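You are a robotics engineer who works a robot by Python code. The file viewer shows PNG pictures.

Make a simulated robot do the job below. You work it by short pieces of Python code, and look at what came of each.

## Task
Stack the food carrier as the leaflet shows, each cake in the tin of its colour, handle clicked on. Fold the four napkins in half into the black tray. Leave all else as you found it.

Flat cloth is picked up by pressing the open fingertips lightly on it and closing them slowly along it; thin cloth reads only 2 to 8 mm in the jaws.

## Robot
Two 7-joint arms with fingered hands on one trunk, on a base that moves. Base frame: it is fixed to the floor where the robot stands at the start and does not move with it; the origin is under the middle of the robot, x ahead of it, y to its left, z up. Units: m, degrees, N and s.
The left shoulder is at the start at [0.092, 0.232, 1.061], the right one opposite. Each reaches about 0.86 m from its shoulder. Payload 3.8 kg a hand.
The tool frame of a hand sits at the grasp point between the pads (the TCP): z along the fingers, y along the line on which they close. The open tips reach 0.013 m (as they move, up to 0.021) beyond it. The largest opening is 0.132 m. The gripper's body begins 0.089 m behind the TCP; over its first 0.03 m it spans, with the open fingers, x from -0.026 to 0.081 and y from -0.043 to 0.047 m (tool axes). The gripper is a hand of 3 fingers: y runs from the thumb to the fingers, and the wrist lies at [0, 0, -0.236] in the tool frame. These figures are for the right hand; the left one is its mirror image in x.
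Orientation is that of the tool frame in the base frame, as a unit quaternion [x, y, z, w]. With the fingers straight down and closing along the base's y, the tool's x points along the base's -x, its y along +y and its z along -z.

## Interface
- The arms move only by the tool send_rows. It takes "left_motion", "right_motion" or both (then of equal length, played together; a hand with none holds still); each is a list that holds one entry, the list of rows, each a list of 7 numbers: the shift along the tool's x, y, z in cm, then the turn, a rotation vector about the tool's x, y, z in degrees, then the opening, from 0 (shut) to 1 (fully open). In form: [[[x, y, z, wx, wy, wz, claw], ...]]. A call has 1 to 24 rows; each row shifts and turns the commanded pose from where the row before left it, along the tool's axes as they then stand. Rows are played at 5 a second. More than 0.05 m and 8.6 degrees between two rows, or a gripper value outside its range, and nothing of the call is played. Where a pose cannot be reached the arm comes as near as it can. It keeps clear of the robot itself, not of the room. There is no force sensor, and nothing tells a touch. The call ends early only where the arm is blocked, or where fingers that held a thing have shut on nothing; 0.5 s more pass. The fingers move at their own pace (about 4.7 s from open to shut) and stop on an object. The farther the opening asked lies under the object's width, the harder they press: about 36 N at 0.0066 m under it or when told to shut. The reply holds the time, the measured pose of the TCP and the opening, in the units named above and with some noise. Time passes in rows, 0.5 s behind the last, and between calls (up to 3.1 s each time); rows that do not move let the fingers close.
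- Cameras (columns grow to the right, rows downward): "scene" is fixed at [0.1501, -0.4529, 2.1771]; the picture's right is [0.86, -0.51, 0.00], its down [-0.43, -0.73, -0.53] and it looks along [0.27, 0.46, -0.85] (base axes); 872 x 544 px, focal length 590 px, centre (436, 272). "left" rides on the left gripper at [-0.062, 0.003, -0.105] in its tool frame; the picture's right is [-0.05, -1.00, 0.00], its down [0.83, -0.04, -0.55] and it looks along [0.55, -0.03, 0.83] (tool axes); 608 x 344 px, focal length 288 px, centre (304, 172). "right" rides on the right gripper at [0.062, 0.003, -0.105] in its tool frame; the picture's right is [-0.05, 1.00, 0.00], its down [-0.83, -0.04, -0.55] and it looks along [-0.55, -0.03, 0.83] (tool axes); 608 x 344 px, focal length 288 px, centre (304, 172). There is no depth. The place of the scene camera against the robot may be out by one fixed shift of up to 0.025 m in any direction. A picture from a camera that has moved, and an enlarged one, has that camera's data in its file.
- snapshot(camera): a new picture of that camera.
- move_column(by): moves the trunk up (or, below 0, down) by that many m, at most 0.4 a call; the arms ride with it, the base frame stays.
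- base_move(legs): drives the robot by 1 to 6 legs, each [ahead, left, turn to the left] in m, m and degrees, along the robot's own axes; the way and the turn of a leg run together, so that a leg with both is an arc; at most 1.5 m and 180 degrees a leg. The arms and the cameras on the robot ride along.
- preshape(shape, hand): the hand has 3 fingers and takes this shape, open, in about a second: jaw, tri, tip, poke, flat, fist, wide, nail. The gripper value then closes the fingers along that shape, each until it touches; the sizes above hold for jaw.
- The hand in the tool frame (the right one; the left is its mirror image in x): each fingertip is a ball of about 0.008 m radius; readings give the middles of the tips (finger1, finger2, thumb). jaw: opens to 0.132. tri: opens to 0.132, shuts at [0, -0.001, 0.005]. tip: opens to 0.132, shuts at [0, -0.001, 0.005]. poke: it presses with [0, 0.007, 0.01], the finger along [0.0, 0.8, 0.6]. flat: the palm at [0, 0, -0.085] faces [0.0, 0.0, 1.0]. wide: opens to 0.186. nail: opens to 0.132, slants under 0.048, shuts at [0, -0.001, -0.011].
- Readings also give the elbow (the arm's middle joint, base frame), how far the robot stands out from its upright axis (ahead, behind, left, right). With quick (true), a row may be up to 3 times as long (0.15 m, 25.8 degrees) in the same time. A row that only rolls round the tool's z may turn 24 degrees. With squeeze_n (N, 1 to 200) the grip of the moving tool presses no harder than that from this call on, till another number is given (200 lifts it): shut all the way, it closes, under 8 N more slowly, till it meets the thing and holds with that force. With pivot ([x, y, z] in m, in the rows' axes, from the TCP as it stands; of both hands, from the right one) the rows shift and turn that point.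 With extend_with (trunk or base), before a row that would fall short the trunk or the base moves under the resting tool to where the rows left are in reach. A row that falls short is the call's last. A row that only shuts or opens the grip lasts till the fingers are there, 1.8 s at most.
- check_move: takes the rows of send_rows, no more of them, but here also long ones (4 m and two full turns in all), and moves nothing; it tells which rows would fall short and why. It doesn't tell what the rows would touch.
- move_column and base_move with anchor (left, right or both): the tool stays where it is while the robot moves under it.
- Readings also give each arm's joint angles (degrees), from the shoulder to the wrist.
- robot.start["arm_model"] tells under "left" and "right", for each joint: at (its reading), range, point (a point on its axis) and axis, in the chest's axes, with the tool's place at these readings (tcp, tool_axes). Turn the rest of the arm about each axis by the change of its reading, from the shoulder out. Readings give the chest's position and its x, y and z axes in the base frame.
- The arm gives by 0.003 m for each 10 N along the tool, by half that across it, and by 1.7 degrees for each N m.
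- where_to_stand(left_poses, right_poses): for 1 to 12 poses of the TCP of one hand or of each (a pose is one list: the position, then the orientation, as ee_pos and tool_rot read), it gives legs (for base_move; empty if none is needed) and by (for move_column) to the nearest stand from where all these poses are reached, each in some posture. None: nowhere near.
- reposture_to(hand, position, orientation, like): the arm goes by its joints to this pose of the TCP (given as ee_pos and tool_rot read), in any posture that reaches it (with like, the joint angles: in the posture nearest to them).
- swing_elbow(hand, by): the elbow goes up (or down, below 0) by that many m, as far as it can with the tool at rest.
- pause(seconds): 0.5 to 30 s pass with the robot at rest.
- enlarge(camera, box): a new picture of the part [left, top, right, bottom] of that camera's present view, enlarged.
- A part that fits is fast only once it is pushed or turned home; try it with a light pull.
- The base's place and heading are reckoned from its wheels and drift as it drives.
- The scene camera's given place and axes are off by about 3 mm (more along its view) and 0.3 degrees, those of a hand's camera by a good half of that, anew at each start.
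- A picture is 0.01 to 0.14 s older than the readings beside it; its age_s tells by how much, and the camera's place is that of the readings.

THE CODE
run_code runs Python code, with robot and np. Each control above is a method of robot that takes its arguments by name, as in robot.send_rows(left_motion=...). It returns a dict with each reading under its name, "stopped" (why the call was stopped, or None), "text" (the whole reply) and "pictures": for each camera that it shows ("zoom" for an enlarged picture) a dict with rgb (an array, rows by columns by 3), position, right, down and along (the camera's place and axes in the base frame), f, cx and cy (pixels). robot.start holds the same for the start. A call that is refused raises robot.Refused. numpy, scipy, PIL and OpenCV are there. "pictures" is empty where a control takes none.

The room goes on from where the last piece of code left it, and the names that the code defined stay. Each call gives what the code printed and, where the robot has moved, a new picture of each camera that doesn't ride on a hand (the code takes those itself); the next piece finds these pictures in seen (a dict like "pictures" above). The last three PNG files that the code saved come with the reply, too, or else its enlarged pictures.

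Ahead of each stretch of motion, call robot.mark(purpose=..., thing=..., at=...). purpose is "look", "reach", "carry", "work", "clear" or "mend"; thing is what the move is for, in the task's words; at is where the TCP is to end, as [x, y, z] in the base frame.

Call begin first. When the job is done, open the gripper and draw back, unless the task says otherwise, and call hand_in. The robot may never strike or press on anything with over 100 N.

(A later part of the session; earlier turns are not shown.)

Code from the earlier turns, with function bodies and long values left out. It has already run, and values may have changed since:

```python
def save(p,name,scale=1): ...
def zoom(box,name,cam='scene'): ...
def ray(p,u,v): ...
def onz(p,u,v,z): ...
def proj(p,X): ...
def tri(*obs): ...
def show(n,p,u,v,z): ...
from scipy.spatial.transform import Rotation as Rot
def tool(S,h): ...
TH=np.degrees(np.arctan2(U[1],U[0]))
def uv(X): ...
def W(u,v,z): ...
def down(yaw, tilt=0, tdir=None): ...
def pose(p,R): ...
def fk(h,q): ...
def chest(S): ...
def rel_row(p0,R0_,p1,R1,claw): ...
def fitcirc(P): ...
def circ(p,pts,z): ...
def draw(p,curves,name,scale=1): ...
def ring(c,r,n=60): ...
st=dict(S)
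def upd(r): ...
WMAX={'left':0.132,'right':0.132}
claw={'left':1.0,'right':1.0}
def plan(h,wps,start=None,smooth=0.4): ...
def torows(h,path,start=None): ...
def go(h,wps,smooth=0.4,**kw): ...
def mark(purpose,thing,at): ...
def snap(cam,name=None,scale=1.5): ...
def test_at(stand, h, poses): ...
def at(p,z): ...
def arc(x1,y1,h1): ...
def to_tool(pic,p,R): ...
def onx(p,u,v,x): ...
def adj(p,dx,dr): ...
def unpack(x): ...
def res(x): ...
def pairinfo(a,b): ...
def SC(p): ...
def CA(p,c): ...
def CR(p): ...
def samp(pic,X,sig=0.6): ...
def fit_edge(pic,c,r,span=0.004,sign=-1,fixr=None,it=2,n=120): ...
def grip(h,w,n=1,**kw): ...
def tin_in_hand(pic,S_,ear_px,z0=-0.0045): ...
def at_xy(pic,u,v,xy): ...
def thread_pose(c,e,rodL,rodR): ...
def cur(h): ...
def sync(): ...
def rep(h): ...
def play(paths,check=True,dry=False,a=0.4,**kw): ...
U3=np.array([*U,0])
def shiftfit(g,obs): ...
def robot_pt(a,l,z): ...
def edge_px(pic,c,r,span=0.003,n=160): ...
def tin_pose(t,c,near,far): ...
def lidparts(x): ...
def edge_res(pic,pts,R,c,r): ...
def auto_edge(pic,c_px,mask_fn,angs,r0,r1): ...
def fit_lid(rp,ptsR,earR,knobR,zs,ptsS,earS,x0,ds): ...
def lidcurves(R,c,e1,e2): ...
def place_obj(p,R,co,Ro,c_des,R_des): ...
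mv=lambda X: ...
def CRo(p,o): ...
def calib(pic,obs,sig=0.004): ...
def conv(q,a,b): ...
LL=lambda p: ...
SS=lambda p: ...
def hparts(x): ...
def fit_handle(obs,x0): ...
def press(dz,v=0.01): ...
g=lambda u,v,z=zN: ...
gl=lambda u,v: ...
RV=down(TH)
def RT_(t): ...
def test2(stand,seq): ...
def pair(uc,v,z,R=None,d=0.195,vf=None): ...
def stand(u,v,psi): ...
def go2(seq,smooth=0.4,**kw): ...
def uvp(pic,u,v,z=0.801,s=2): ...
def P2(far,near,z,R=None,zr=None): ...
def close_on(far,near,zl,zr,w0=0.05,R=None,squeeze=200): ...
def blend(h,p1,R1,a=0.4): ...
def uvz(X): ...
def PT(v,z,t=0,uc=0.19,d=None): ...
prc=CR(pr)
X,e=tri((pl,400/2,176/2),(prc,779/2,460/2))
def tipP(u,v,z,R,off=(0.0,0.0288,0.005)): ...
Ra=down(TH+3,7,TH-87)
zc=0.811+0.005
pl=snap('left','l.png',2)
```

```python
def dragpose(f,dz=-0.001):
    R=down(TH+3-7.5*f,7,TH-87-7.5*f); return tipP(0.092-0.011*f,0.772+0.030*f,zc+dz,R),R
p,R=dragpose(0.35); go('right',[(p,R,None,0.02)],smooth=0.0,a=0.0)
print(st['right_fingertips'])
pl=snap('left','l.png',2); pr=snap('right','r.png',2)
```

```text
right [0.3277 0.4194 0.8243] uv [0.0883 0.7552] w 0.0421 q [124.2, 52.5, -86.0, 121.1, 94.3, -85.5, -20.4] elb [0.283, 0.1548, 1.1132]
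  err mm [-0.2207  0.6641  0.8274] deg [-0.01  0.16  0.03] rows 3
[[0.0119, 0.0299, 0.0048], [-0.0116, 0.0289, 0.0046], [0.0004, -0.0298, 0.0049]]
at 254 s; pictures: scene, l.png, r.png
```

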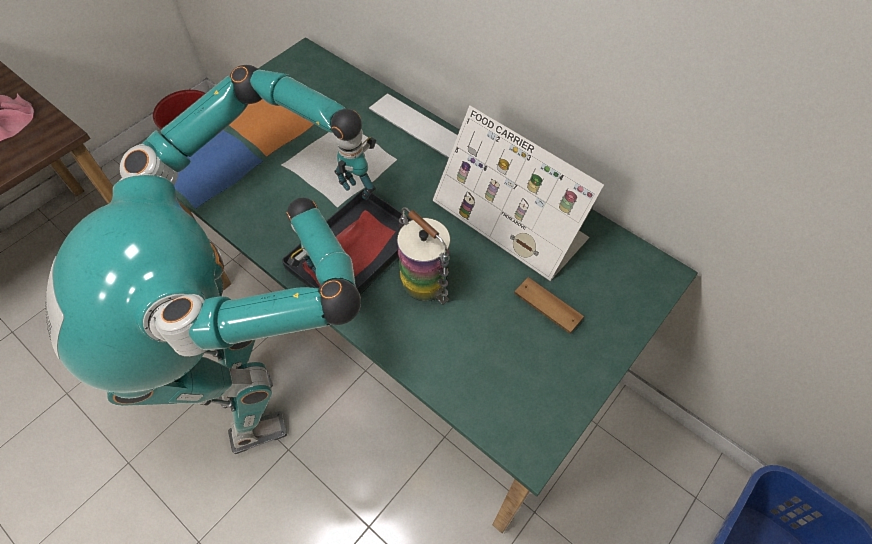

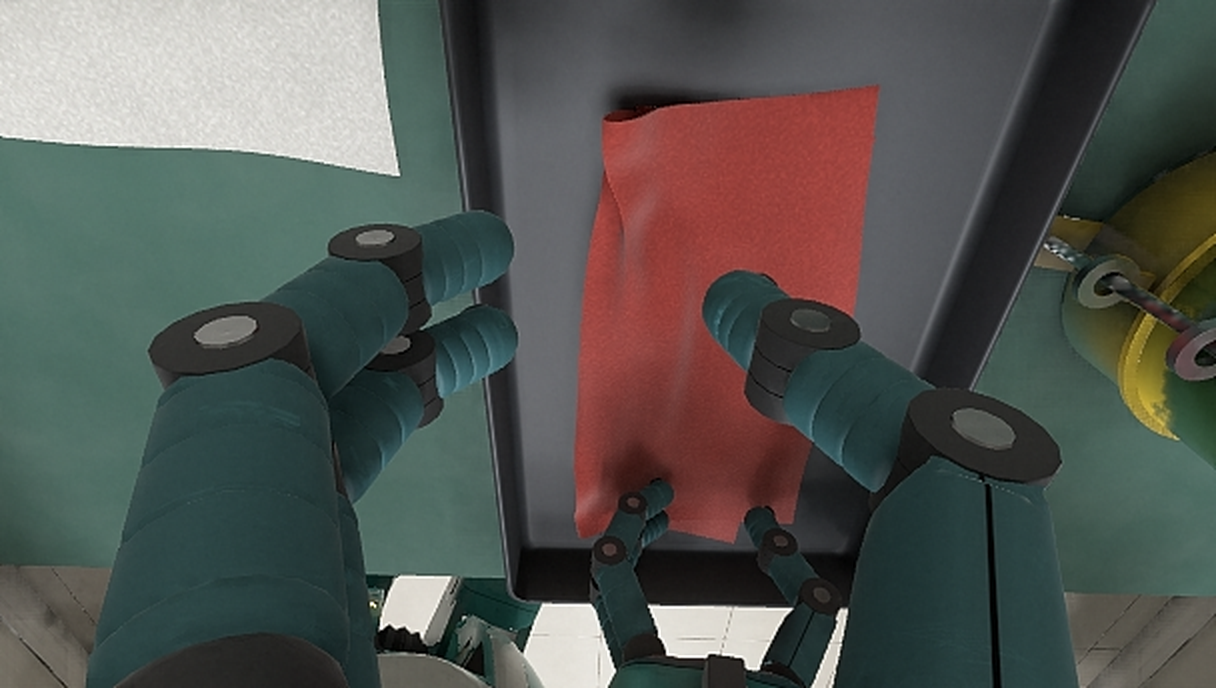

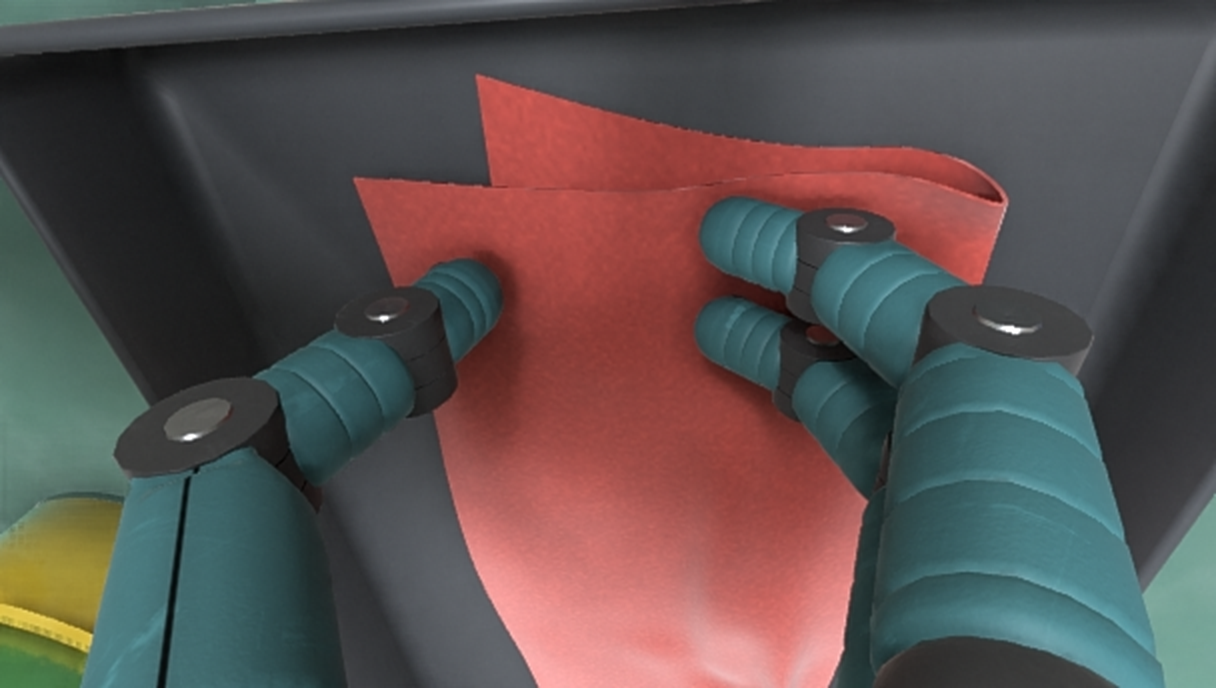

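```python
prc=CR(pr)
zf=0.8075
print('lower corner',uvp(prc,477,74,zf),'upper corner',uvp(prc,354,178,zf))
print('lower near edge',[uvp(prc,*q,zf).round(4).tolist() for q in [(560,95),(640,117),(700,131),(800,147),(900,149)]])
print('lower free edge',[uvp(prc,*q,zf).round(4).tolist() for q in [(484,130),(490,185)]])
print('upper near edge',[uvp(prc,*q,zf+0.001).round(4).tolist() for q in [(490,186),(570,190),(650,190),(720,183),(800,177),(900,174)]])
print('fold',uvp(prc,1006,203,0.817))
p,R=tool(st,'right')
for t in st['right_fingertips']:
    X=p+R.apply(t); print(uvz(X), np.array(proj(prc,X))*2)
```

```text
lower corner [0.0441 0.7274] upper corner [0.0647 0.6948]
lower near edge [[0.0484, 0.7437], [0.0528, 0.7596], [0.0557, 0.7715], [0.0591, 0.7911], [0.0597, 0.8099]]
lower free edge [[0.0548, 0.727], [0.0664, 0.7264]]
upper near edge [[0.0663, 0.7267], [0.0672, 0.7444], [0.0673, 0.7615], [0.0659, 0.7759], [0.0647, 0.7917], [0.0642, 0.8106]]
fold [0.067  0.8272]
[0.0762 0.7842 0.8159] [759.5737 244.8294]
[0.0997 0.7834 0.8162] [745.8489 342.0874]
[0.0882 0.725  0.823 ] [478.8902 306.2426]
at 254 s; pictures: none, as the robot has not moved
```

```python
def twotip(T,F,lift=10):
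    T=np.array(T);F=np.array(F); D=np.linalg.norm(F-T)
    w=np.sqrt(D**2-0.012**2-0.001**2)-0.0175
    t=np.array([0,-(w/2+0.0092),0.0042]); f=np.array([0.012,w/2+0.0083,0.005])
    a=(f-t)/np.linalg.norm(f-t); b=(F-T)/D
    def fr(a,z): 
        z=z-a*(a@z); z/=np.linalg.norm(z); return np.c_[np.cross(a,z),a,z]
    R=Rot.from_matrix(fr(b,np.array([0,0,-1.]))@fr(a,np.array([0,0,1.])).T)
    for s in (1,-1):
        R2=Rot.from_rotvec(b*np.radians(lift*s))*R
        if R2.apply([-1,0,0])[2]>0: break
    return T-R2.apply(t),R2,w
Tp=W(0.052,0.736,0.8137); F0=W(0.075,0.789,0.8153); F1=W(0.068,0.820,0.8153)
p0,R0n,w0=twotip(Tp,F0); p1,R1n,w1=twotip(Tp,F1)
print(uvz(p0),w0,uvz(p1),w1,R0n.as_matrix().round(2))
pc,Rc=cur('right')
up=np.array([0,0,0.012])
mark('mend','red napkin',p0)
go('right',[(pc+up,Rc,None,0.05),(p0+up,R0n,None,0.08),(p0+up*0.25,R0n,None,0.03)],smooth=0.2,a=0.0)
print(st['right_fingertips'])
pl=snap('left','l.png',2); pr=snap('right','r.png',2)
```

```text
[0.0677 0.7595 0.82  ] 0.0390292844462054 [0.0649 0.7765 0.8201] 0.067173254336892 [[-0.95  0.27  0.18]
 [ 0.28  0.96  0.03]
 [-0.16  0.08 -0.98]]
right [0.3075 0.4176 0.8248] uv [0.0687 0.7602] w 0.0421 q [122.2, 59.8, -84.7, 134.4, 84.6, -78.5, 23.3] elb [0.2631, 0.1181, 1.1131]
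  err mm [0.6691 0.8936 1.7721] deg [-0.14  0.2  -0.08] rows 9
[[0.0119, 0.0299, 0.0048], [-0.0116, 0.0289, 0.0046], [-0.0002, -0.0284, 0.0033]]
at 256 s; pictures: scene, l.png, r.png
```

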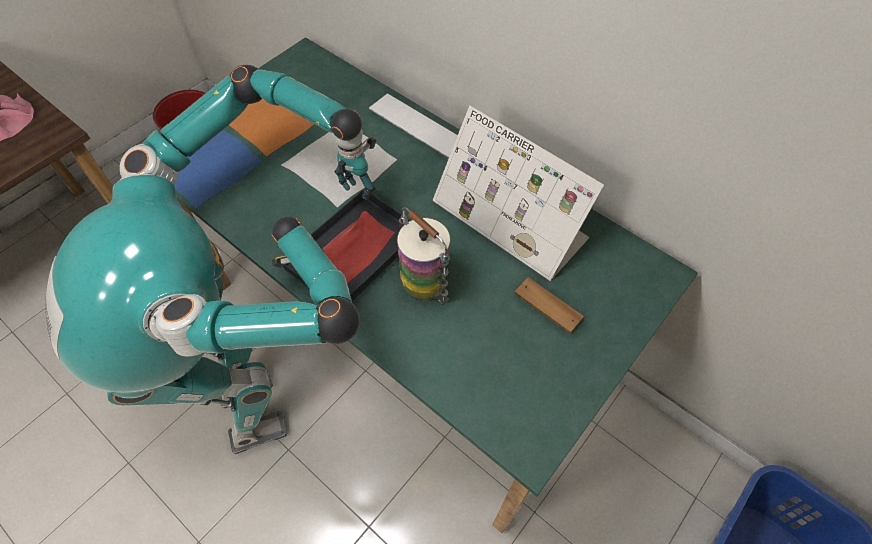

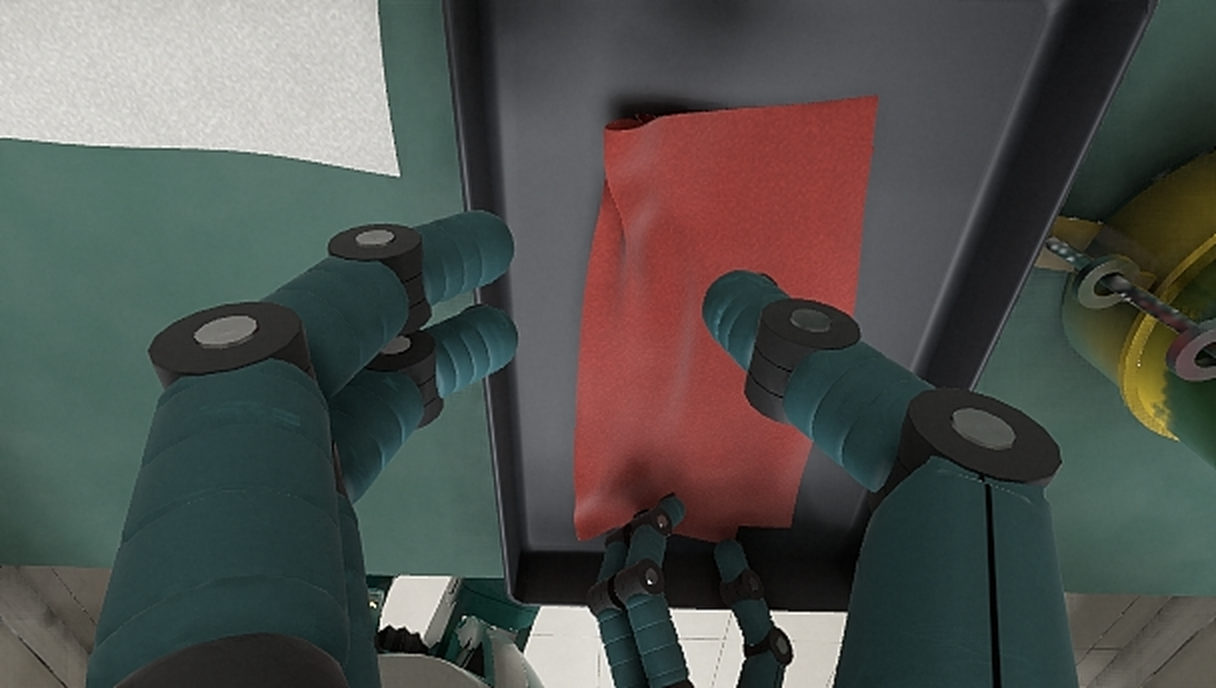

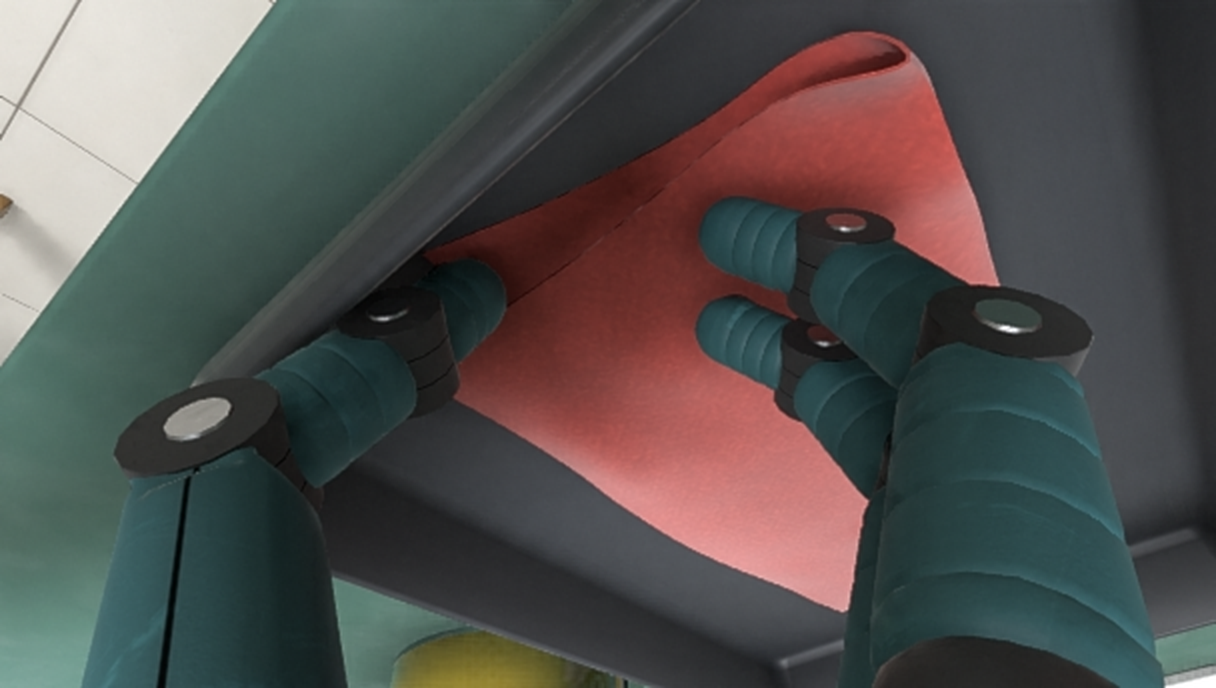

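```python
prc=CR(pr)
print('rim outer (right cam)',[uvp(prc,*q,0.828).round(4).tolist() for q in [(575,0),(400,175),(200,372)]])
print('rim inner (right cam)',[uvp(prc,*q,0.828).round(4).tolist() for q in [(650,0),(520,125),(400,235)]])
print('rim outer (left cam)',[uvp(pl,*q,0.828).round(4).tolist() for q in [(520,604),(700,609),(830,611)]])
print('floor edge (left cam)',[uvp(pl,*q,0.806).round(4).tolist() for q in [(530,551),(800,555)]])
print('table edge (left cam)',[uvp(pl,*q,0.8025).round(4).tolist() for q in [(200,570),(480,577),(1150,598)]])
print('upper far',uvp(pl,877,96,0.8075))
print('lower edge',[uvp(prc,*q,0.8075).round(4).tolist() for q in [(430,250),(520,214),(620,168),(700,125)]])
print('upper edge',[uvp(prc,*q,0.8085).round(4).tolist() for q in [(512,300),(600,240),(680,175),(760,115)]])
p,R=tool(st,'right')
for t in st['right_fingertips']:
    X=p+R.apply(t); print(uvz(X), np.array(proj(prc,X))*2)
z=zoom([330,230,430,320],'z1.png','left'); z=zoom([140,80,320,220],'z2.png','right')
```

```text
rim outer (right cam) [[0.0195, 0.7913], [0.0204, 0.7528], [0.0216, 0.687]]
rim inner (right cam) [[0.026, 0.7993], [0.027, 0.7735], [0.0275, 0.7438]]
rim outer (left cam) [[0.0001, 0.8613], [0.0, 0.7438], [0.0018, 0.6579]]
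floor edge (left cam) [[0.025, 0.8566], [0.0294, 0.6783]]
table edge (left cam) [[-0.0112, 1.0827], [-0.01, 0.8923], [-0.0121, 0.4115]]
upper far [0.3121 0.7167]
lower edge [[0.0395, 0.7326], [0.046, 0.7538], [0.0517, 0.7765], [0.0548, 0.794]]
upper edge [[0.0608, 0.7368], [0.0617, 0.763], [0.0605, 0.7853], [0.0602, 0.8041]]
[0.0772 0.7913 0.8204] [759.2047 242.4512]
[0.0954 0.7768 0.8242] [745.5509 340.1083]
[0.0531 0.7368 0.8195] [483.783 309.856]
at 256 s; pictures: z1.png, z2.png
```

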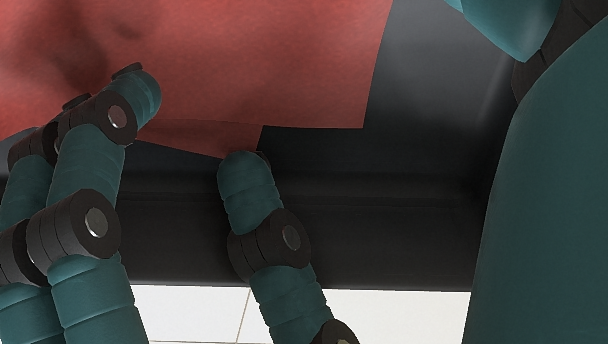

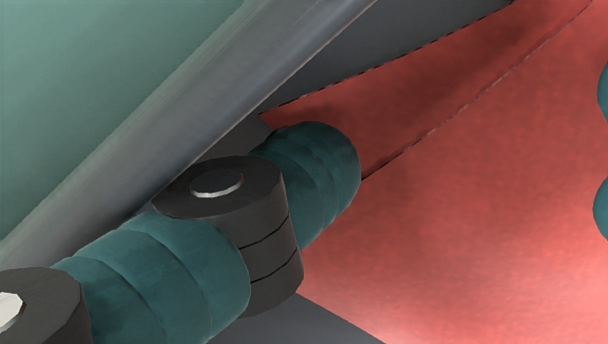

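```python
def twotip2(T,F,lift=8):
    T=np.array(T);F=np.array(F); D=np.linalg.norm(F-T)
    w=np.sqrt(D**2-0.012**2-0.001**2)-0.0175
    t=np.array([0,-(w/2+0.0092),0.0042]); f=np.array([-0.012,w/2+0.0083,0.005])
    a=(f-t)/np.linalg.norm(f-t); b=(F-T)/D
    def fr(a,z): 
        z=z-a*(a@z); z/=np.linalg.norm(z); return np.c_[np.cross(a,z),a,z]
    R=Rot.from_matrix(fr(b,np.array([0,0,-1.]))@fr(a,np.array([0,0,1.])).T)
    for s in (1,-1):
        R2=Rot.from_rotvec(b*np.radians(lift*s))*R
        if R2.apply([1,0,0])[2]>0: break
    return T-R2.apply(t),R2,w
Tp=W(0.049,0.737,0.8137); F0=W(0.073,0.790,0.8153); F1=W(0.069,0.821,0.8153)
p0,R0n,w0=twotip2(Tp,F0); p1,R1n,w1=twotip2(Tp,F1)
print(uvz(p0),w0,uvz(p1),w1)
for pp_,RR,ww in((p0,R0n,w0),(p1,R1n,w1)):
    for nm,q in (('f1',[0.012,ww/2+0.008,0.005]),('f1 knuckle',[0.012,ww/2+0.03,-0.02]),('th knuckle',[0,-ww/2-0.03,-0.02]),('th mid',[0,-ww/2-0.04,-0.035])): print(nm,uvz(pp_+RR.apply(q)))
pc,Rc=cur('right')
wps=[(pc+up+0.004*U3,Rc,None,0.04),(p0+up,R0n,None,0.05),(p0+up*0.3,R0n,None,0.03)]
go('right',wps+[(p1,R1n,None,0.03)],smooth=0.2,dry=True)
```

```text
[0.0558 0.7648 0.8198] 0.03944348075065311 [0.0537 0.7797 0.8199] 0.06801935453451446
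f1 [0.0497 0.7947 0.8183]
f1 knuckle [0.0572 0.8138 0.8446]
th knuckle [0.0471 0.7145 0.8362]
th mid [0.0466 0.7033 0.8504]
f1 [0.0453 0.8228 0.8185]
f1 knuckle [0.0506 0.8432 0.8443]
th knuckle [0.0501 0.7149 0.8367]
th mid [0.0511 0.7041 0.8511]
11 rows ['every row is in reach']
at 256 s; pictures: scene
```

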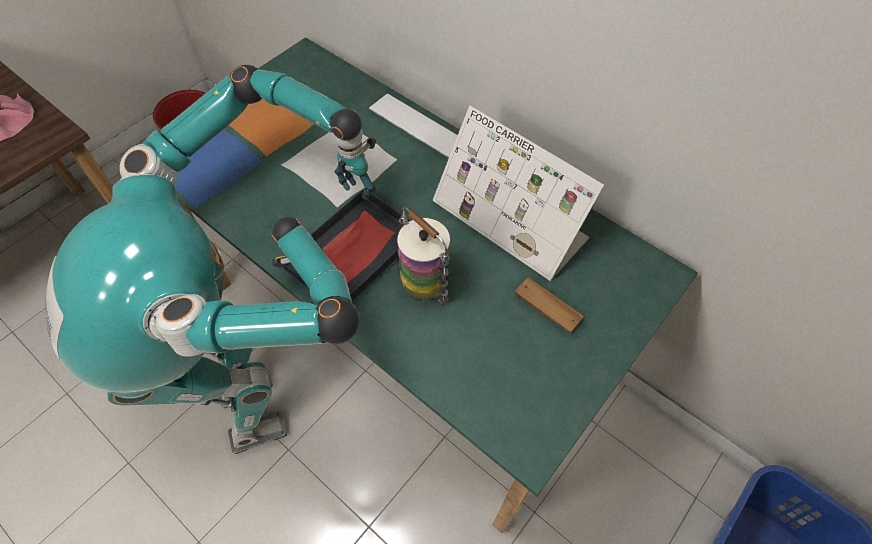

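```python
mark('mend','red napkin',p0)
go('right',wps,smooth=0.2,a=0.0)
print(st['right_fingertips'])
pl=snap('left','l.png',2); pr=snap('right','r.png',2); prc=CR(pr)
print('left rim inner',uvp(pl,521,585,0.838),uvp(pl,485,250,0.838))
draw(prc,[Tp-[0,0,0.007],F0-[0,0,0.007],F1-[0,0,0.007]],'r.png',2)
```

```text
right [0.2941 0.4183 0.8239] uv [0.0562 0.7652] w 0.0426 q [118.3, 59.4, -81.3, 123.1, 102.9, -80.0, -14.1] elb [0.264, 0.115, 1.096]
  err mm [0.2806 0.6015 0.4518] deg [ 0.03 -0.1  -0.12] rows 8
[[0.0119, 0.0299, 0.0048], [-0.0116, 0.0289, 0.0046], [0.0008, -0.0295, 0.0041]]
left rim inner [0.0357 0.8583] [0.2537 0.8655]
at 258 s; pictures: scene, l.png, r.png
```

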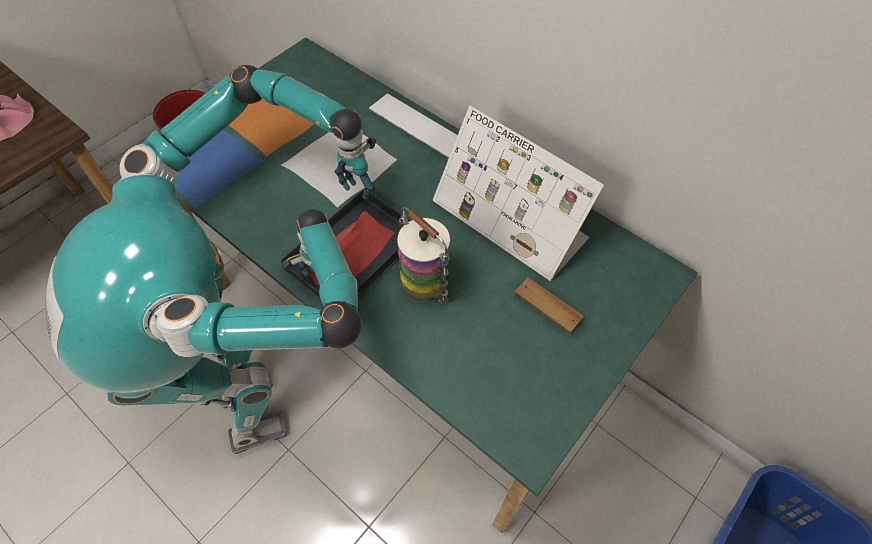

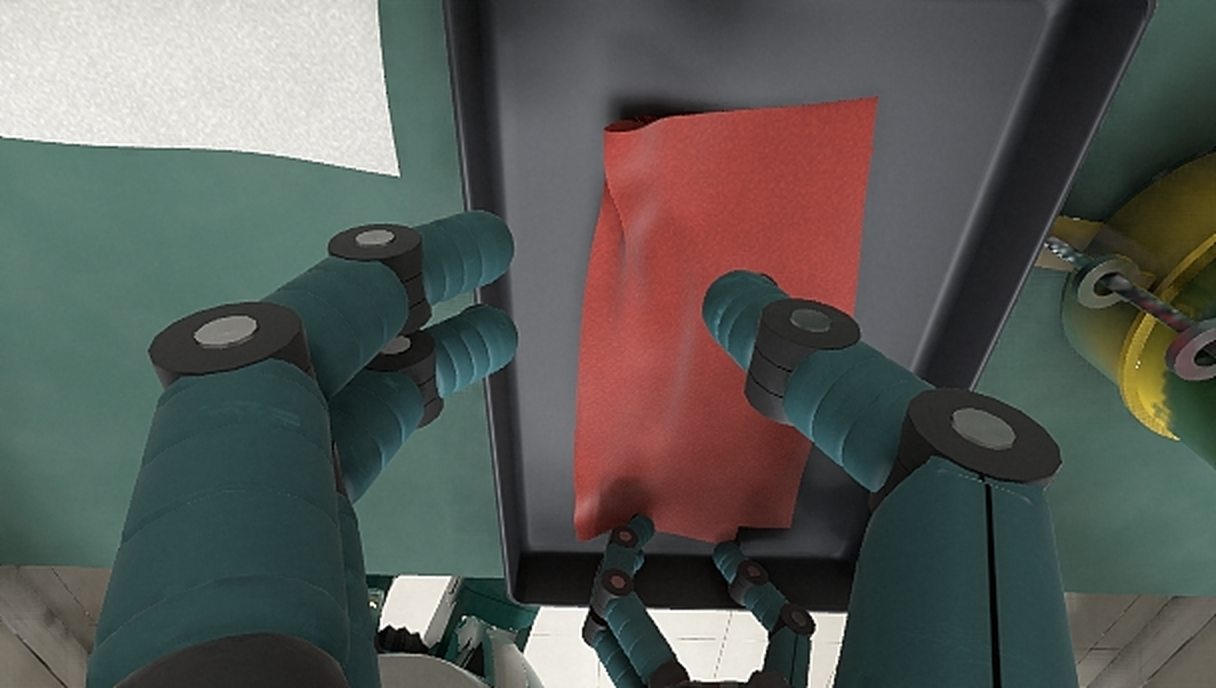

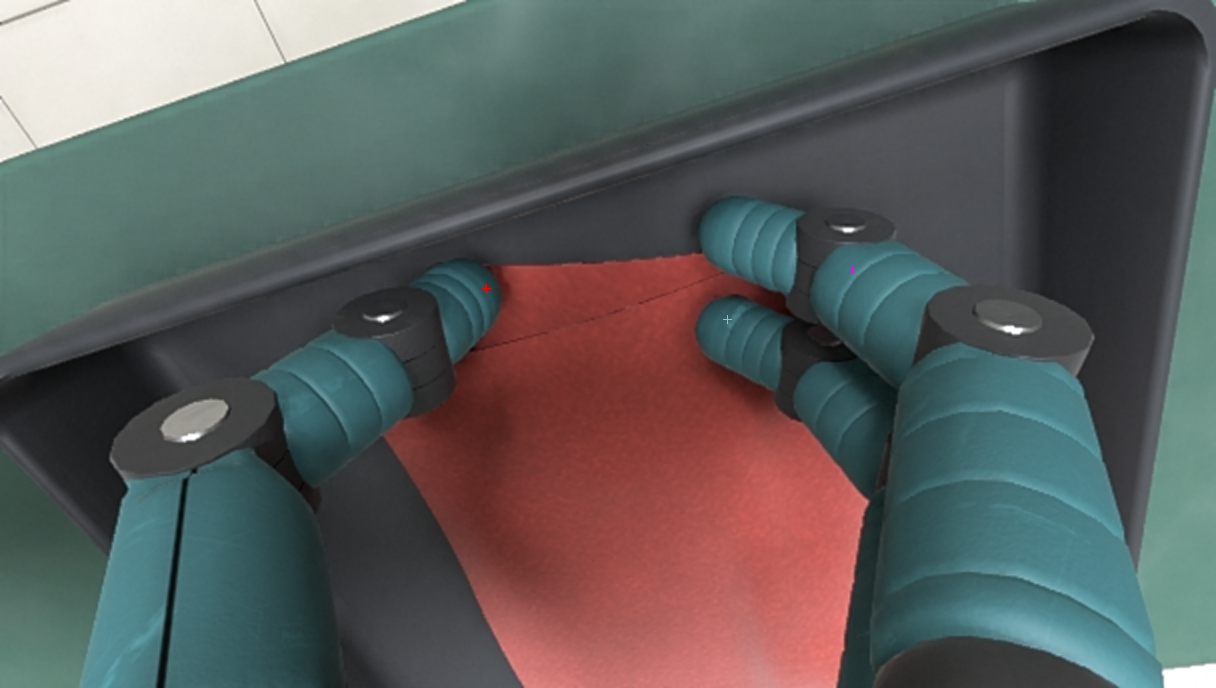

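```python
Tp=W(0.050,0.738,0.8135); F0=W(0.074,0.7915,0.8153); F1=W(0.070,0.821,0.8153)
def spread(fs):
    out=[]
    for f in fs:
        p,R,w=twotip2(Tp,F0+(F1-F0)*f); out.append((p,R,w/WMAX['right']))
    return out
pa=spread([0,0,0.125,0.25,0.375,0.5]); pa[0]=(pa[0][0],pa[0][1],claw['right']); pa[1]=pa[0]
print([round(x[2]*0.186,4) for x in pa])
play({'right':pa},a=0.0)
print(st['right_fingertips'])
pl=snap('left','l.png',2); pr=snap('right','r.png',2)
```

```text
[0.042, 0.042, np.float64(0.0432), np.float64(0.0465), np.float64(0.0498), np.float64(0.0532)]
right [0.2909 0.4266 0.8218] uv [0.056  0.7741] w 0.0549 q [120.3, 56.7, -83.3, 122.2, 103.4, -80.1, -16.7] elb [0.272, 0.13, 1.101]
  err mm [-0.1467  1.0953  2.0346] deg [-0.47 -0.07 -0.05] rows 6
[[0.0117, 0.0348, 0.0056], [-0.0118, 0.0338, 0.0051], [0.0002, -0.0365, 0.0038]]
at 259 s; pictures: scene, l.png, r.png
```

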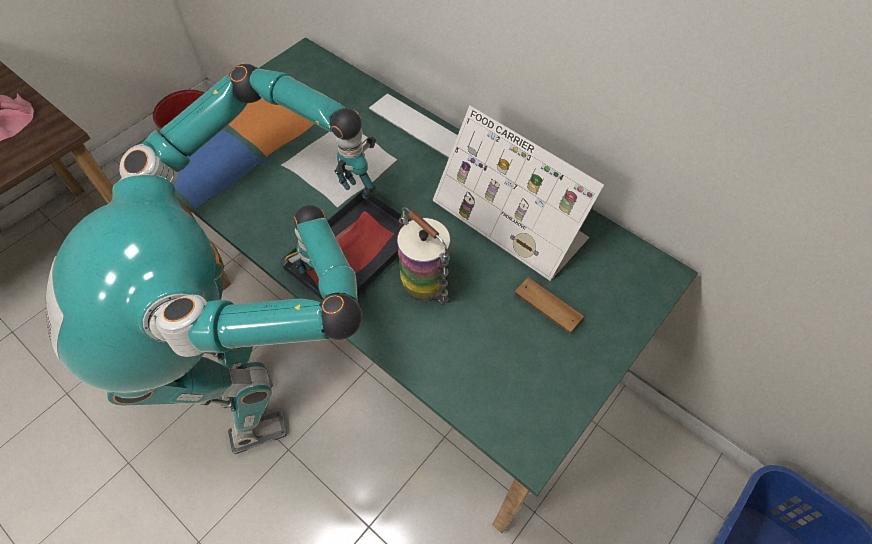

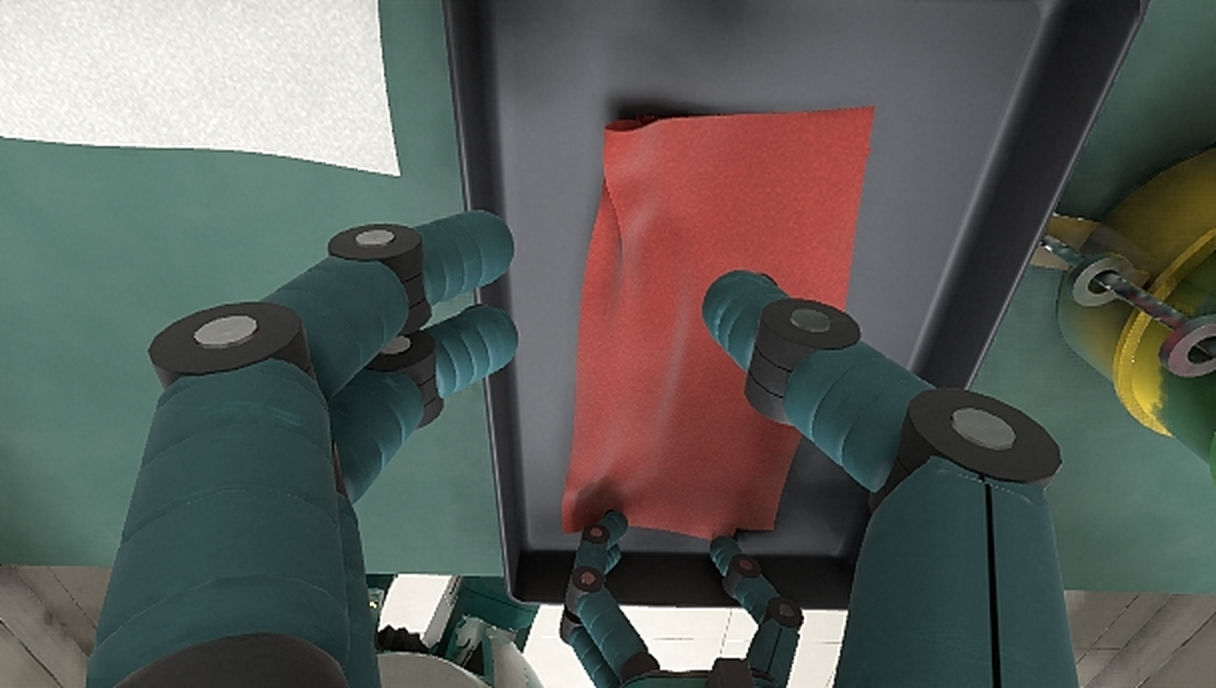

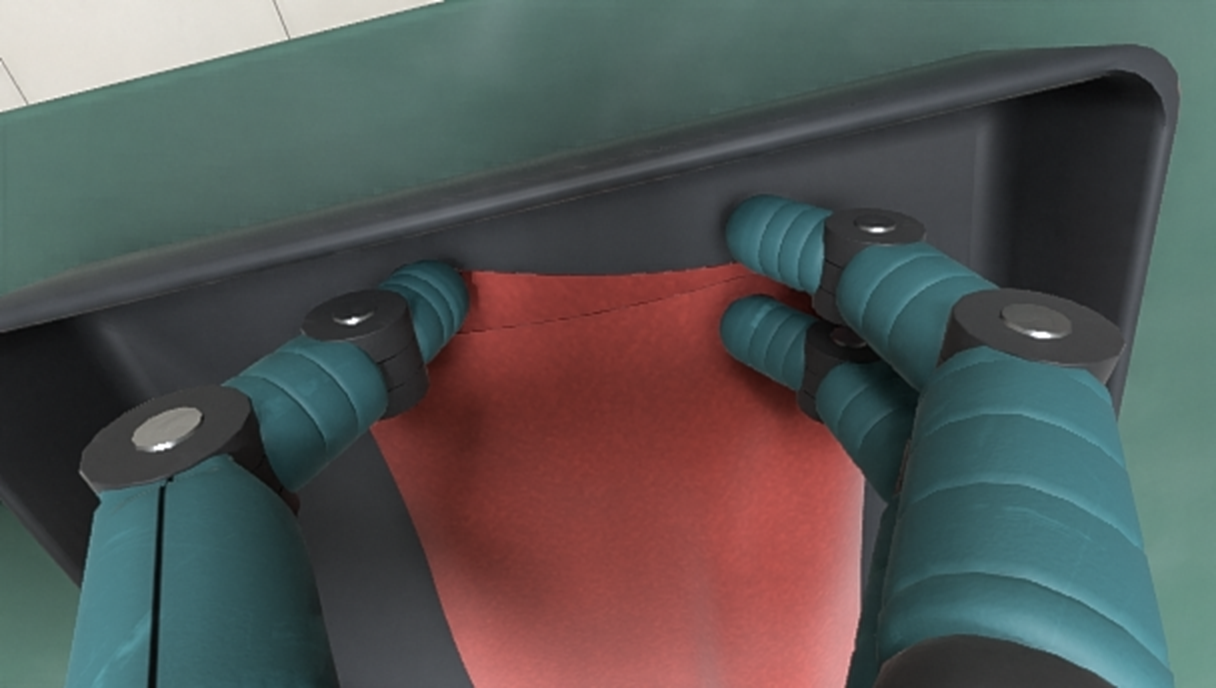

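```python
Tp=Tp+[0,0,0.0006]; F0=F0+[0,0,0.0006]; F1=F1+[0,0,0.0006]
pa=spread([0.625,0.75,0.875,1.0,1.125])
play({'right':pa},a=0.0)
print(st['right_fingertips'])
pl=snap('left','l.png',2); pr=snap('right','r.png',2)
```

```text
right [0.2864 0.4348 0.8215] uv [0.0544 0.7833] w 0.0731 q [120.7, 54.6, -83.2, 122.1, 103.3, -80.9, -18.1] elb [0.2779, 0.14, 1.0999]
  err mm [-0.4956  1.2445  1.1217] deg [-0.37 -0.12  0.1 ] rows 5
[[0.0126, 0.0436, 0.0046], [-0.0108, 0.0433, 0.0049], [-0.0006, -0.0477, 0.0046]]
at 261 s; pictures: scene, l.png, r.png
```

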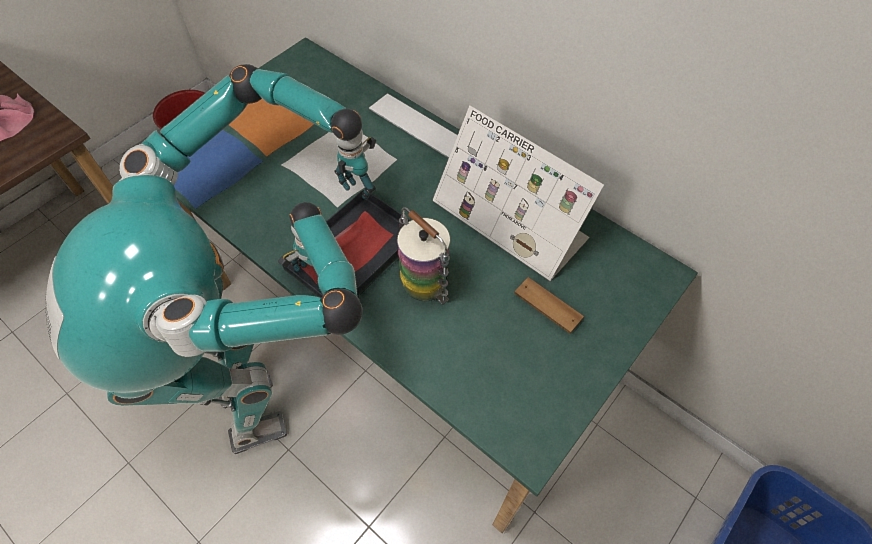

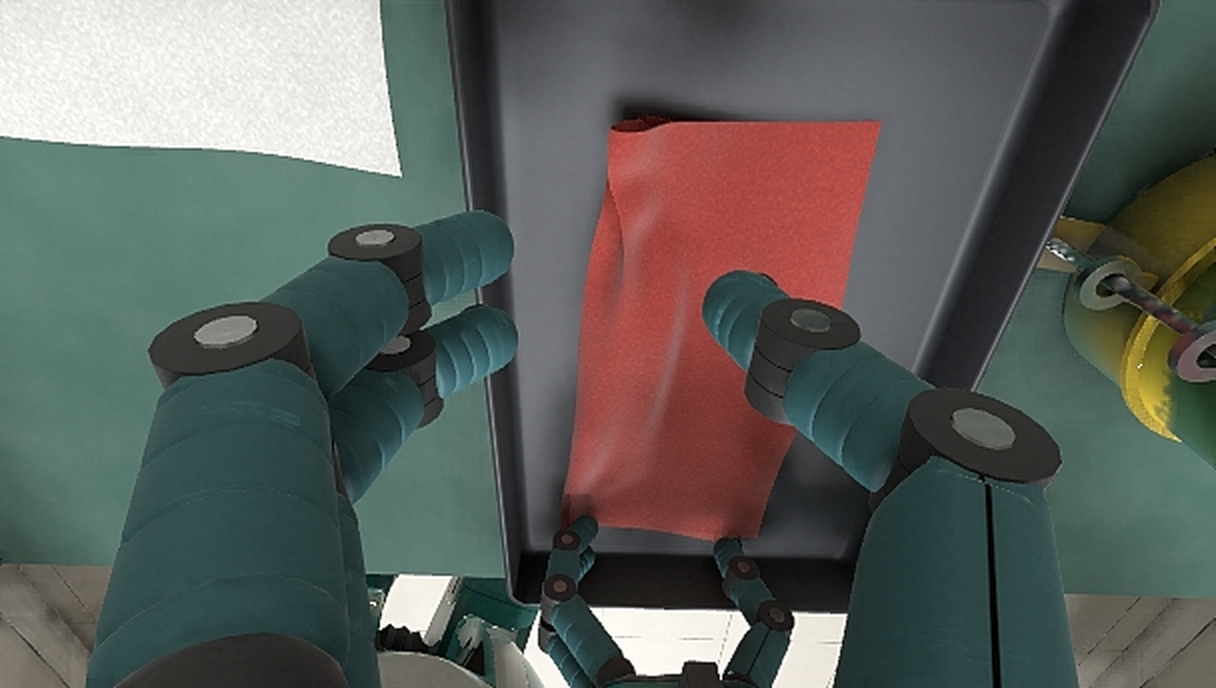

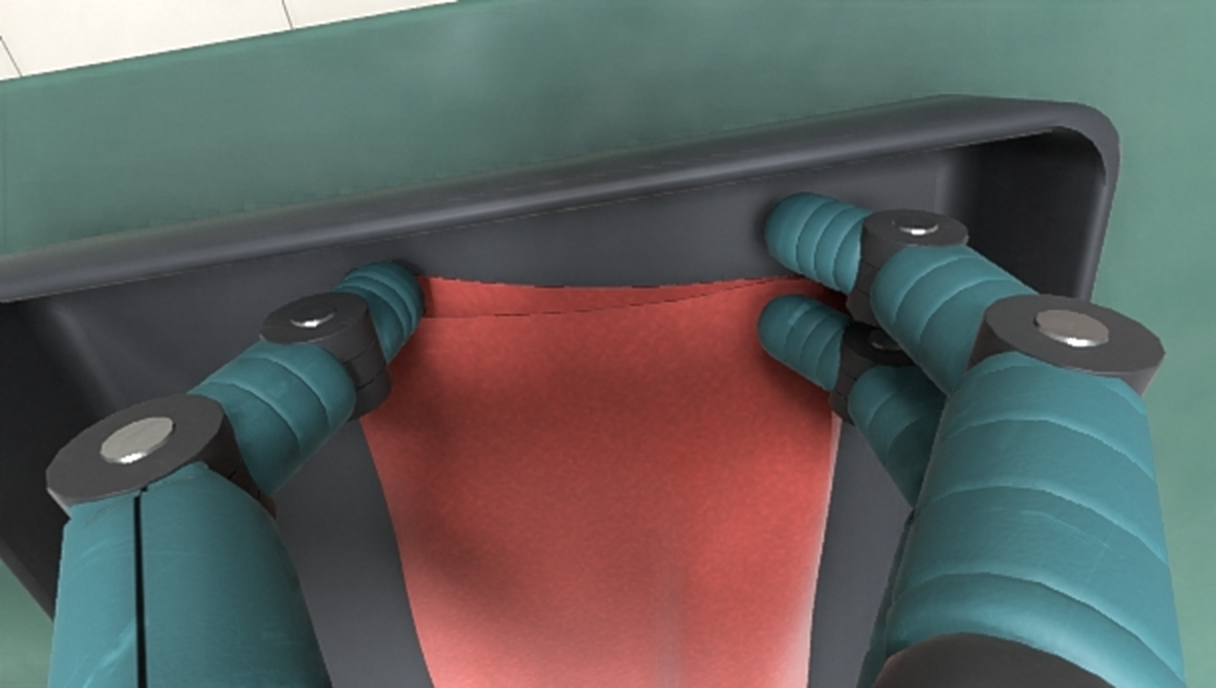

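```python
S2=stand(-0.19,0.95,-10)
dH=0.204
def layseq(dv=0.0,dz=0.0,uc=0.18):
    return [PT(0.685+dv,0.935+dz,20,uc),PT(0.68+dv,0.915+dz,20,uc),PT(0.71+dv,0.903+dz,22,uc),PT(0.742+dv,0.882+dz,25,uc),PT(0.775+dv,0.858+dz,28,uc),PT(0.80+dv,0.84+dz,28,uc)]
seq=[pair(0.397,1.028,0.90,RV,0.195),pair(0.397,1.028,0.815,RV,0.195),PT(1.02,0.97,0,0.385),PT(0.86,0.98,0,0.25),PT(0.74,0.98,0,0.18)]+layseq(-0.005,0.004)
print(test2(S2,seq))
def carried(S,pp_):
    x0,y0,h0=st['robot x, y, heading']; Rz=Rot.from_euler('z',h0-S[2],degrees=True)
    return tuple((Rz.apply(np.array(p)-[S[0],S[1],0])+[x0,y0,0],Rz*R) for p,R in pp_)
hv=carried(S2,pair(0.397,1.028,0.91,RV,0.195)); print([uvz(x[0]) for x in hv], arc(*S2))
pc,Rc=cur('right')
pR=plan('right',[(pc+[0,0,0.03],Rc,None,0.08),(W(0.08,0.80,0.91),Rc,0.06,0.2),(hv[1][0],hv[1][1],0.042,0.25)])
pL=plan('left',[(cur('left')[0]+[0,0,0.001],None,None,0.002),(hv[0][0],hv[0][1],0.042,0.15)])
play({'left':pL,'right':pR},dry=True)
```

```text
['right hand would fall short: row 7 (row 7: joint 4, 6 at its end (1 is at the shoulder); short by 0.017 m and 0.0 degrees; another posture of the arm reaches the last pose; with extend_with the robot looks for a place from which t']
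[array([0.4289, 0.8993, 0.91  ]), array([0.2405, 0.9498, 0.91  ])] [0.07516535913609787, -0.029949860781413432, 14.989263993124155]
10 rows ['every row is in reach']
at 261 s; pictures: scene
```

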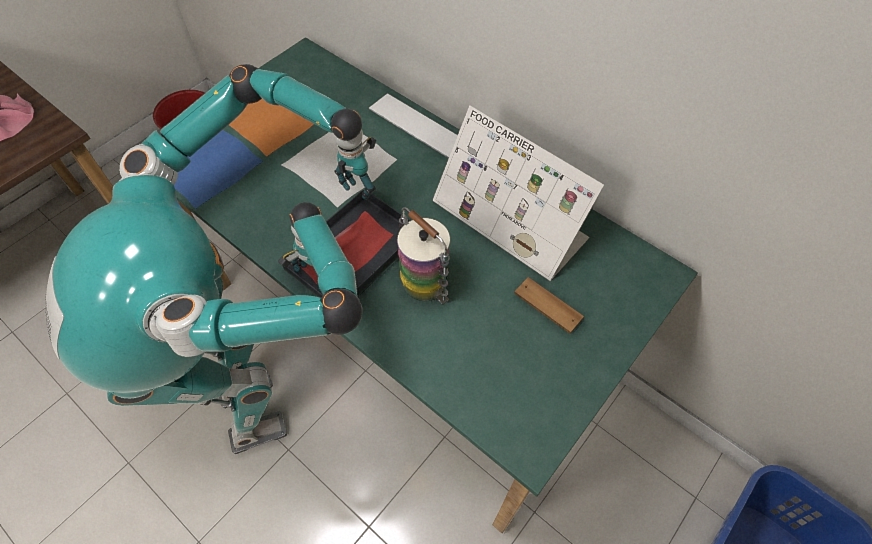

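```python
def whiteseq(uc,dv,zl=0.97):
    return [pair(0.397,1.028,0.90,RV,0.195),pair(0.397,1.028,0.815,RV,0.195),PT(1.02,zl-0.02,0,0.385),PT(0.88,zl+0.01,0,0.27),PT(0.74,zl+0.01,0,uc)]+layseq(dv,0.004,uc)+[PT(0.81+dv,0.875,22,uc),PT(0.82+dv,0.94,0,uc)]
for S in [(-0.19,0.95,-10),(-0.21,0.98,-15),(-0.20,0.98,-12),(-0.20,1.0,-15),(-0.19,1.0,-15),(-0.21,1.0,-15),(-0.21,1.02,-18),(-0.2,1.03,-20),(-0.21,0.97,-10),(-0.22,0.97,-10),(-0.22,1.0,-15)]:
    for uc in (0.187,):
        t=test2(stand(*S),whiteseq(uc,-0.005)); print(S,uc,[x[:150] for x in t])
```

```text
(-0.19, 0.95, -10) 0.187 ['every row is in reach']
(-0.21, 0.98, -15) 0.187 ['every row is in reach']
(-0.2, 0.98, -12) 0.187 ['every row is in reach']
(-0.2, 1.0, -15) 0.187 ['every row is in reach']
(-0.19, 1.0, -15) 0.187 ['every row is in reach']
(-0.21, 1.0, -15) 0.187 ['every row is in reach']
(-0.21, 1.02, -18) 0.187 ['every row is in reach']
(-0.2, 1.03, -20) 0.187 ['every row is in reach']
(-0.21, 0.97, -10) 0.187 ['every row is in reach']
(-0.22, 0.97, -10) 0.187 ['every row is in reach']
(-0.22, 1.0, -15) 0.187 ['every row is in reach']
at 261 s; pictures: scene
```

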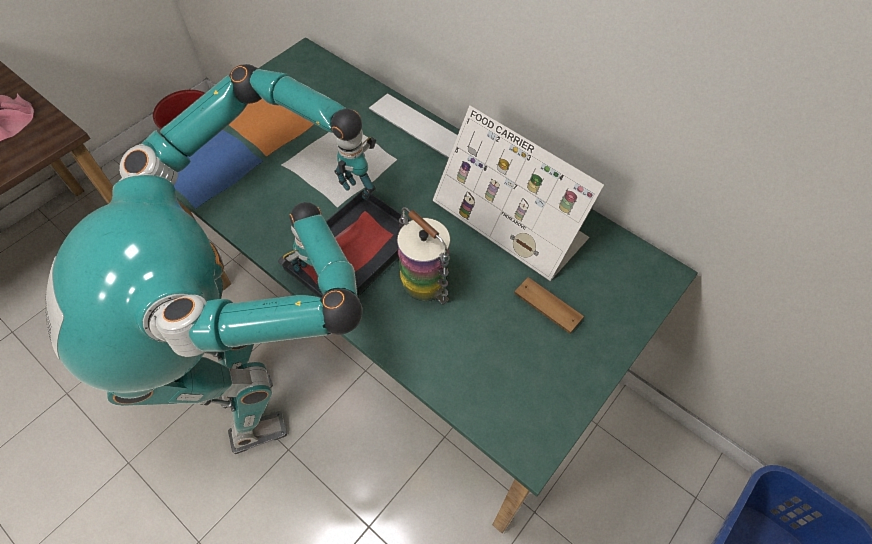

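```python
print([x[:200] for x in test2(st['robot x, y, heading'],whiteseq(0.187,-0.005))])
def whiteseq2(uc,dv,du,zl=0.97):
    return [pair(0.397+du,1.028,0.91,RV,0.195),pair(0.397+du,1.028,0.815,RV,0.195),PT(1.02,zl-0.02,0,0.385+du),PT(0.88,zl+0.01,0,0.27),PT(0.74,zl+0.01,0,uc)]+layseq(dv,0.004,uc)+[PT(0.81+dv,0.875,22,uc),PT(0.82+dv,0.94,0,uc)]
for S in [(-0.21,0.98,-15),(-0.21,1.0,-15),(-0.22,1.0,-15),(-0.22,0.97,-10),(-0.21,1.02,-18),(-0.22,1.0,-18)]:
    t=test2(stand(*S),whiteseq2(0.172,-0.015,0.015)); print(S,[x[:150] for x in t])
```

```text
['right hand would fall short: row 1, 2, 3 (row 1: the arm is stretched; short by 0.018 m and 0.0 degrees; another posture of the arm reaches the last pose; with extend_with the robot looks for a place ']
(-0.21, 0.98, -15) ['every row is in reach']
(-0.21, 1.0, -15) ['every row is in reach']
(-0.22, 1.0, -15) ['every row is in reach']
(-0.22, 0.97, -10) ['left hand would fall short: row 3 (row 3: the arm would meet the other arm; short by 0.008 m and 0.0 degrees; another posture of the arm reaches the l']
(-0.21, 1.02, -18) ['every row is in reach']
(-0.22, 1.0, -18) ['every row is in reach']
at 261 s; pictures: scene
```

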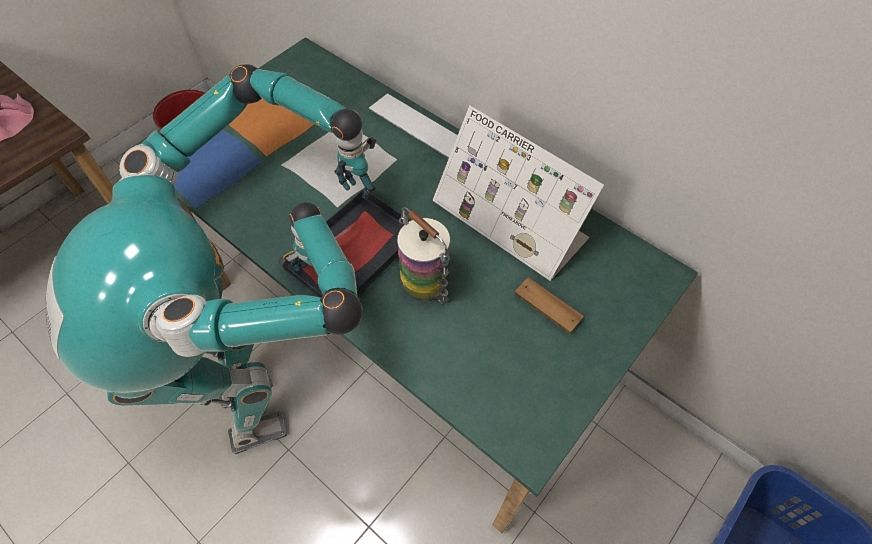

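```python
S2=stand(-0.215,1.0,-16)
print(test2(S2,whiteseq2(0.172,-0.015,0.015)))
hov=pair(0.397,1.026,0.91,RV,0.195)
hv=carried(S2,hov); print([uvz(x[0]) for x in hv], arc(*S2))
pc,Rc=cur('right')
pR=plan('right',[(pc+[0,0,0.035],Rc,None,0.08),(W(0.08,0.80,0.91),Rc,0.06,0.2),(hv[1][0],hv[1][1],0.042,0.25)])
pL=plan('left',[(hv[0][0],hv[0][1],0.042,0.15)])
mark('reach','white napkin',hov[1][0])
play({'left':pL,'right':pR})
pr0=snap('right','r0.png',2)
upd(robot.base_move(legs=[arc(*S2)])); sync(); print(st['robot x, y, heading'],S2); rep('left'); rep('right')
pl=snap('left','l.png',2); pr=snap('right','r.png',2)
```

```text
['every row is in reach']
[array([0.4523, 0.9158, 0.91  ]), array([0.2597, 0.9463, 0.91  ])] [0.03552428133160627, 0.012193806637761536, 8.989263993124155]
STOPPED: stopped in row 3 (right hand): the held thing left the tool; the commanded pose is now the measured one
clock: 261.8
left_ee_pos: [0.5235, 0.5797, 0.9332]
left_tool_rot: [-0.152, 0.988, -0.001, -0.002]
left_width: 0.0403
left_shape: jaw
left_fingertips: [[-0.0122, 0.0291, 0.0052], [0.0122, 0.0288, 0.0053], [-0.0003, -0.0302, 0.0037]]
left_joint angles: [132.8, 51.4, -87.6, 76.1, -71.2, 91.0, -14.0]
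left_elbow: [0.345, 0.819, 1.155]
right_ee_pos: [0.2875, 0.4352, 0.8453]
right_tool_rot: [-0.125, 0.99, 0.015, -0.07]
right_width: 0.0689
right_shape: wide
right_fingertips: [[0.0122, 0.0416, 0.0046], [-0.0108, 0.0433, 0.0049], [-0.0003, -0.0436, 0.0041]]
right_joint angles: [122.6, 55.6, -81.0, 121.8, 106.5, -82.8, -18.6]
right_elbow: [0.2749, 0.1379, 1.1112]
left joints allow a turn about the tool's z of: [160.0, -190.0]
right joints allow a turn about the tool's z of: [220.0, -150.0]
trunk travel left (down, up): [-0.345, 0.137]
robot x, y, heading: [-0.0749, 0.5396, -5.8]
stands out: [0.67, 0.28, 0.4, 0.42]
chest position: [-0.0267, 0.5299, 1.044]
chest axes: [[0.866, -0.0879, -0.4922], [0.1008, 0.9949, -0.0004], [0.4897, -0.0493, 0.8705]]
stopped in row 3 (right hand): the held thing left the tool; the commanded pose is now the measured one
left [0.5235 0.5797 0.9332] uv [0.326  0.8423] w 0.0403 q [132.8, 51.4, -87.6, 76.1, -71.2, 91.0, -14.0] elb [0.345, 0.819, 1.155]
  err mm [ -95.1826 -111.0307   23.2   ] deg [-0.13  0.22  7.29] rows 11
right [0.2875 0.4352 0.8453] uv [0.0556 0.7834] w 0.0689 q [122.6, 55.6, -81.0, 121.8, 106.5, -82.8, -18.6] elb [0.2749, 0.1379, 1.1112]
  err mm [-139.2644 -220.9992  -64.7   ] deg [1.   8.15 4.19] rows 11
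Traceback (most recent call last):
  File "code123", line 9, in <module>
    play({'left':pL,'right':pR})
    ~~~~^^^^^^^^^^^^^^^^^^^^^^^^
  File "code25", line 33, in play
    if r['stopped']: sync(); raise RuntimeError('stopped')
                             ^^^^^^^^^^^^^^^^^^^^^^^^^^^^^
RuntimeError: stopped
at 262 s; pictures: scene
```

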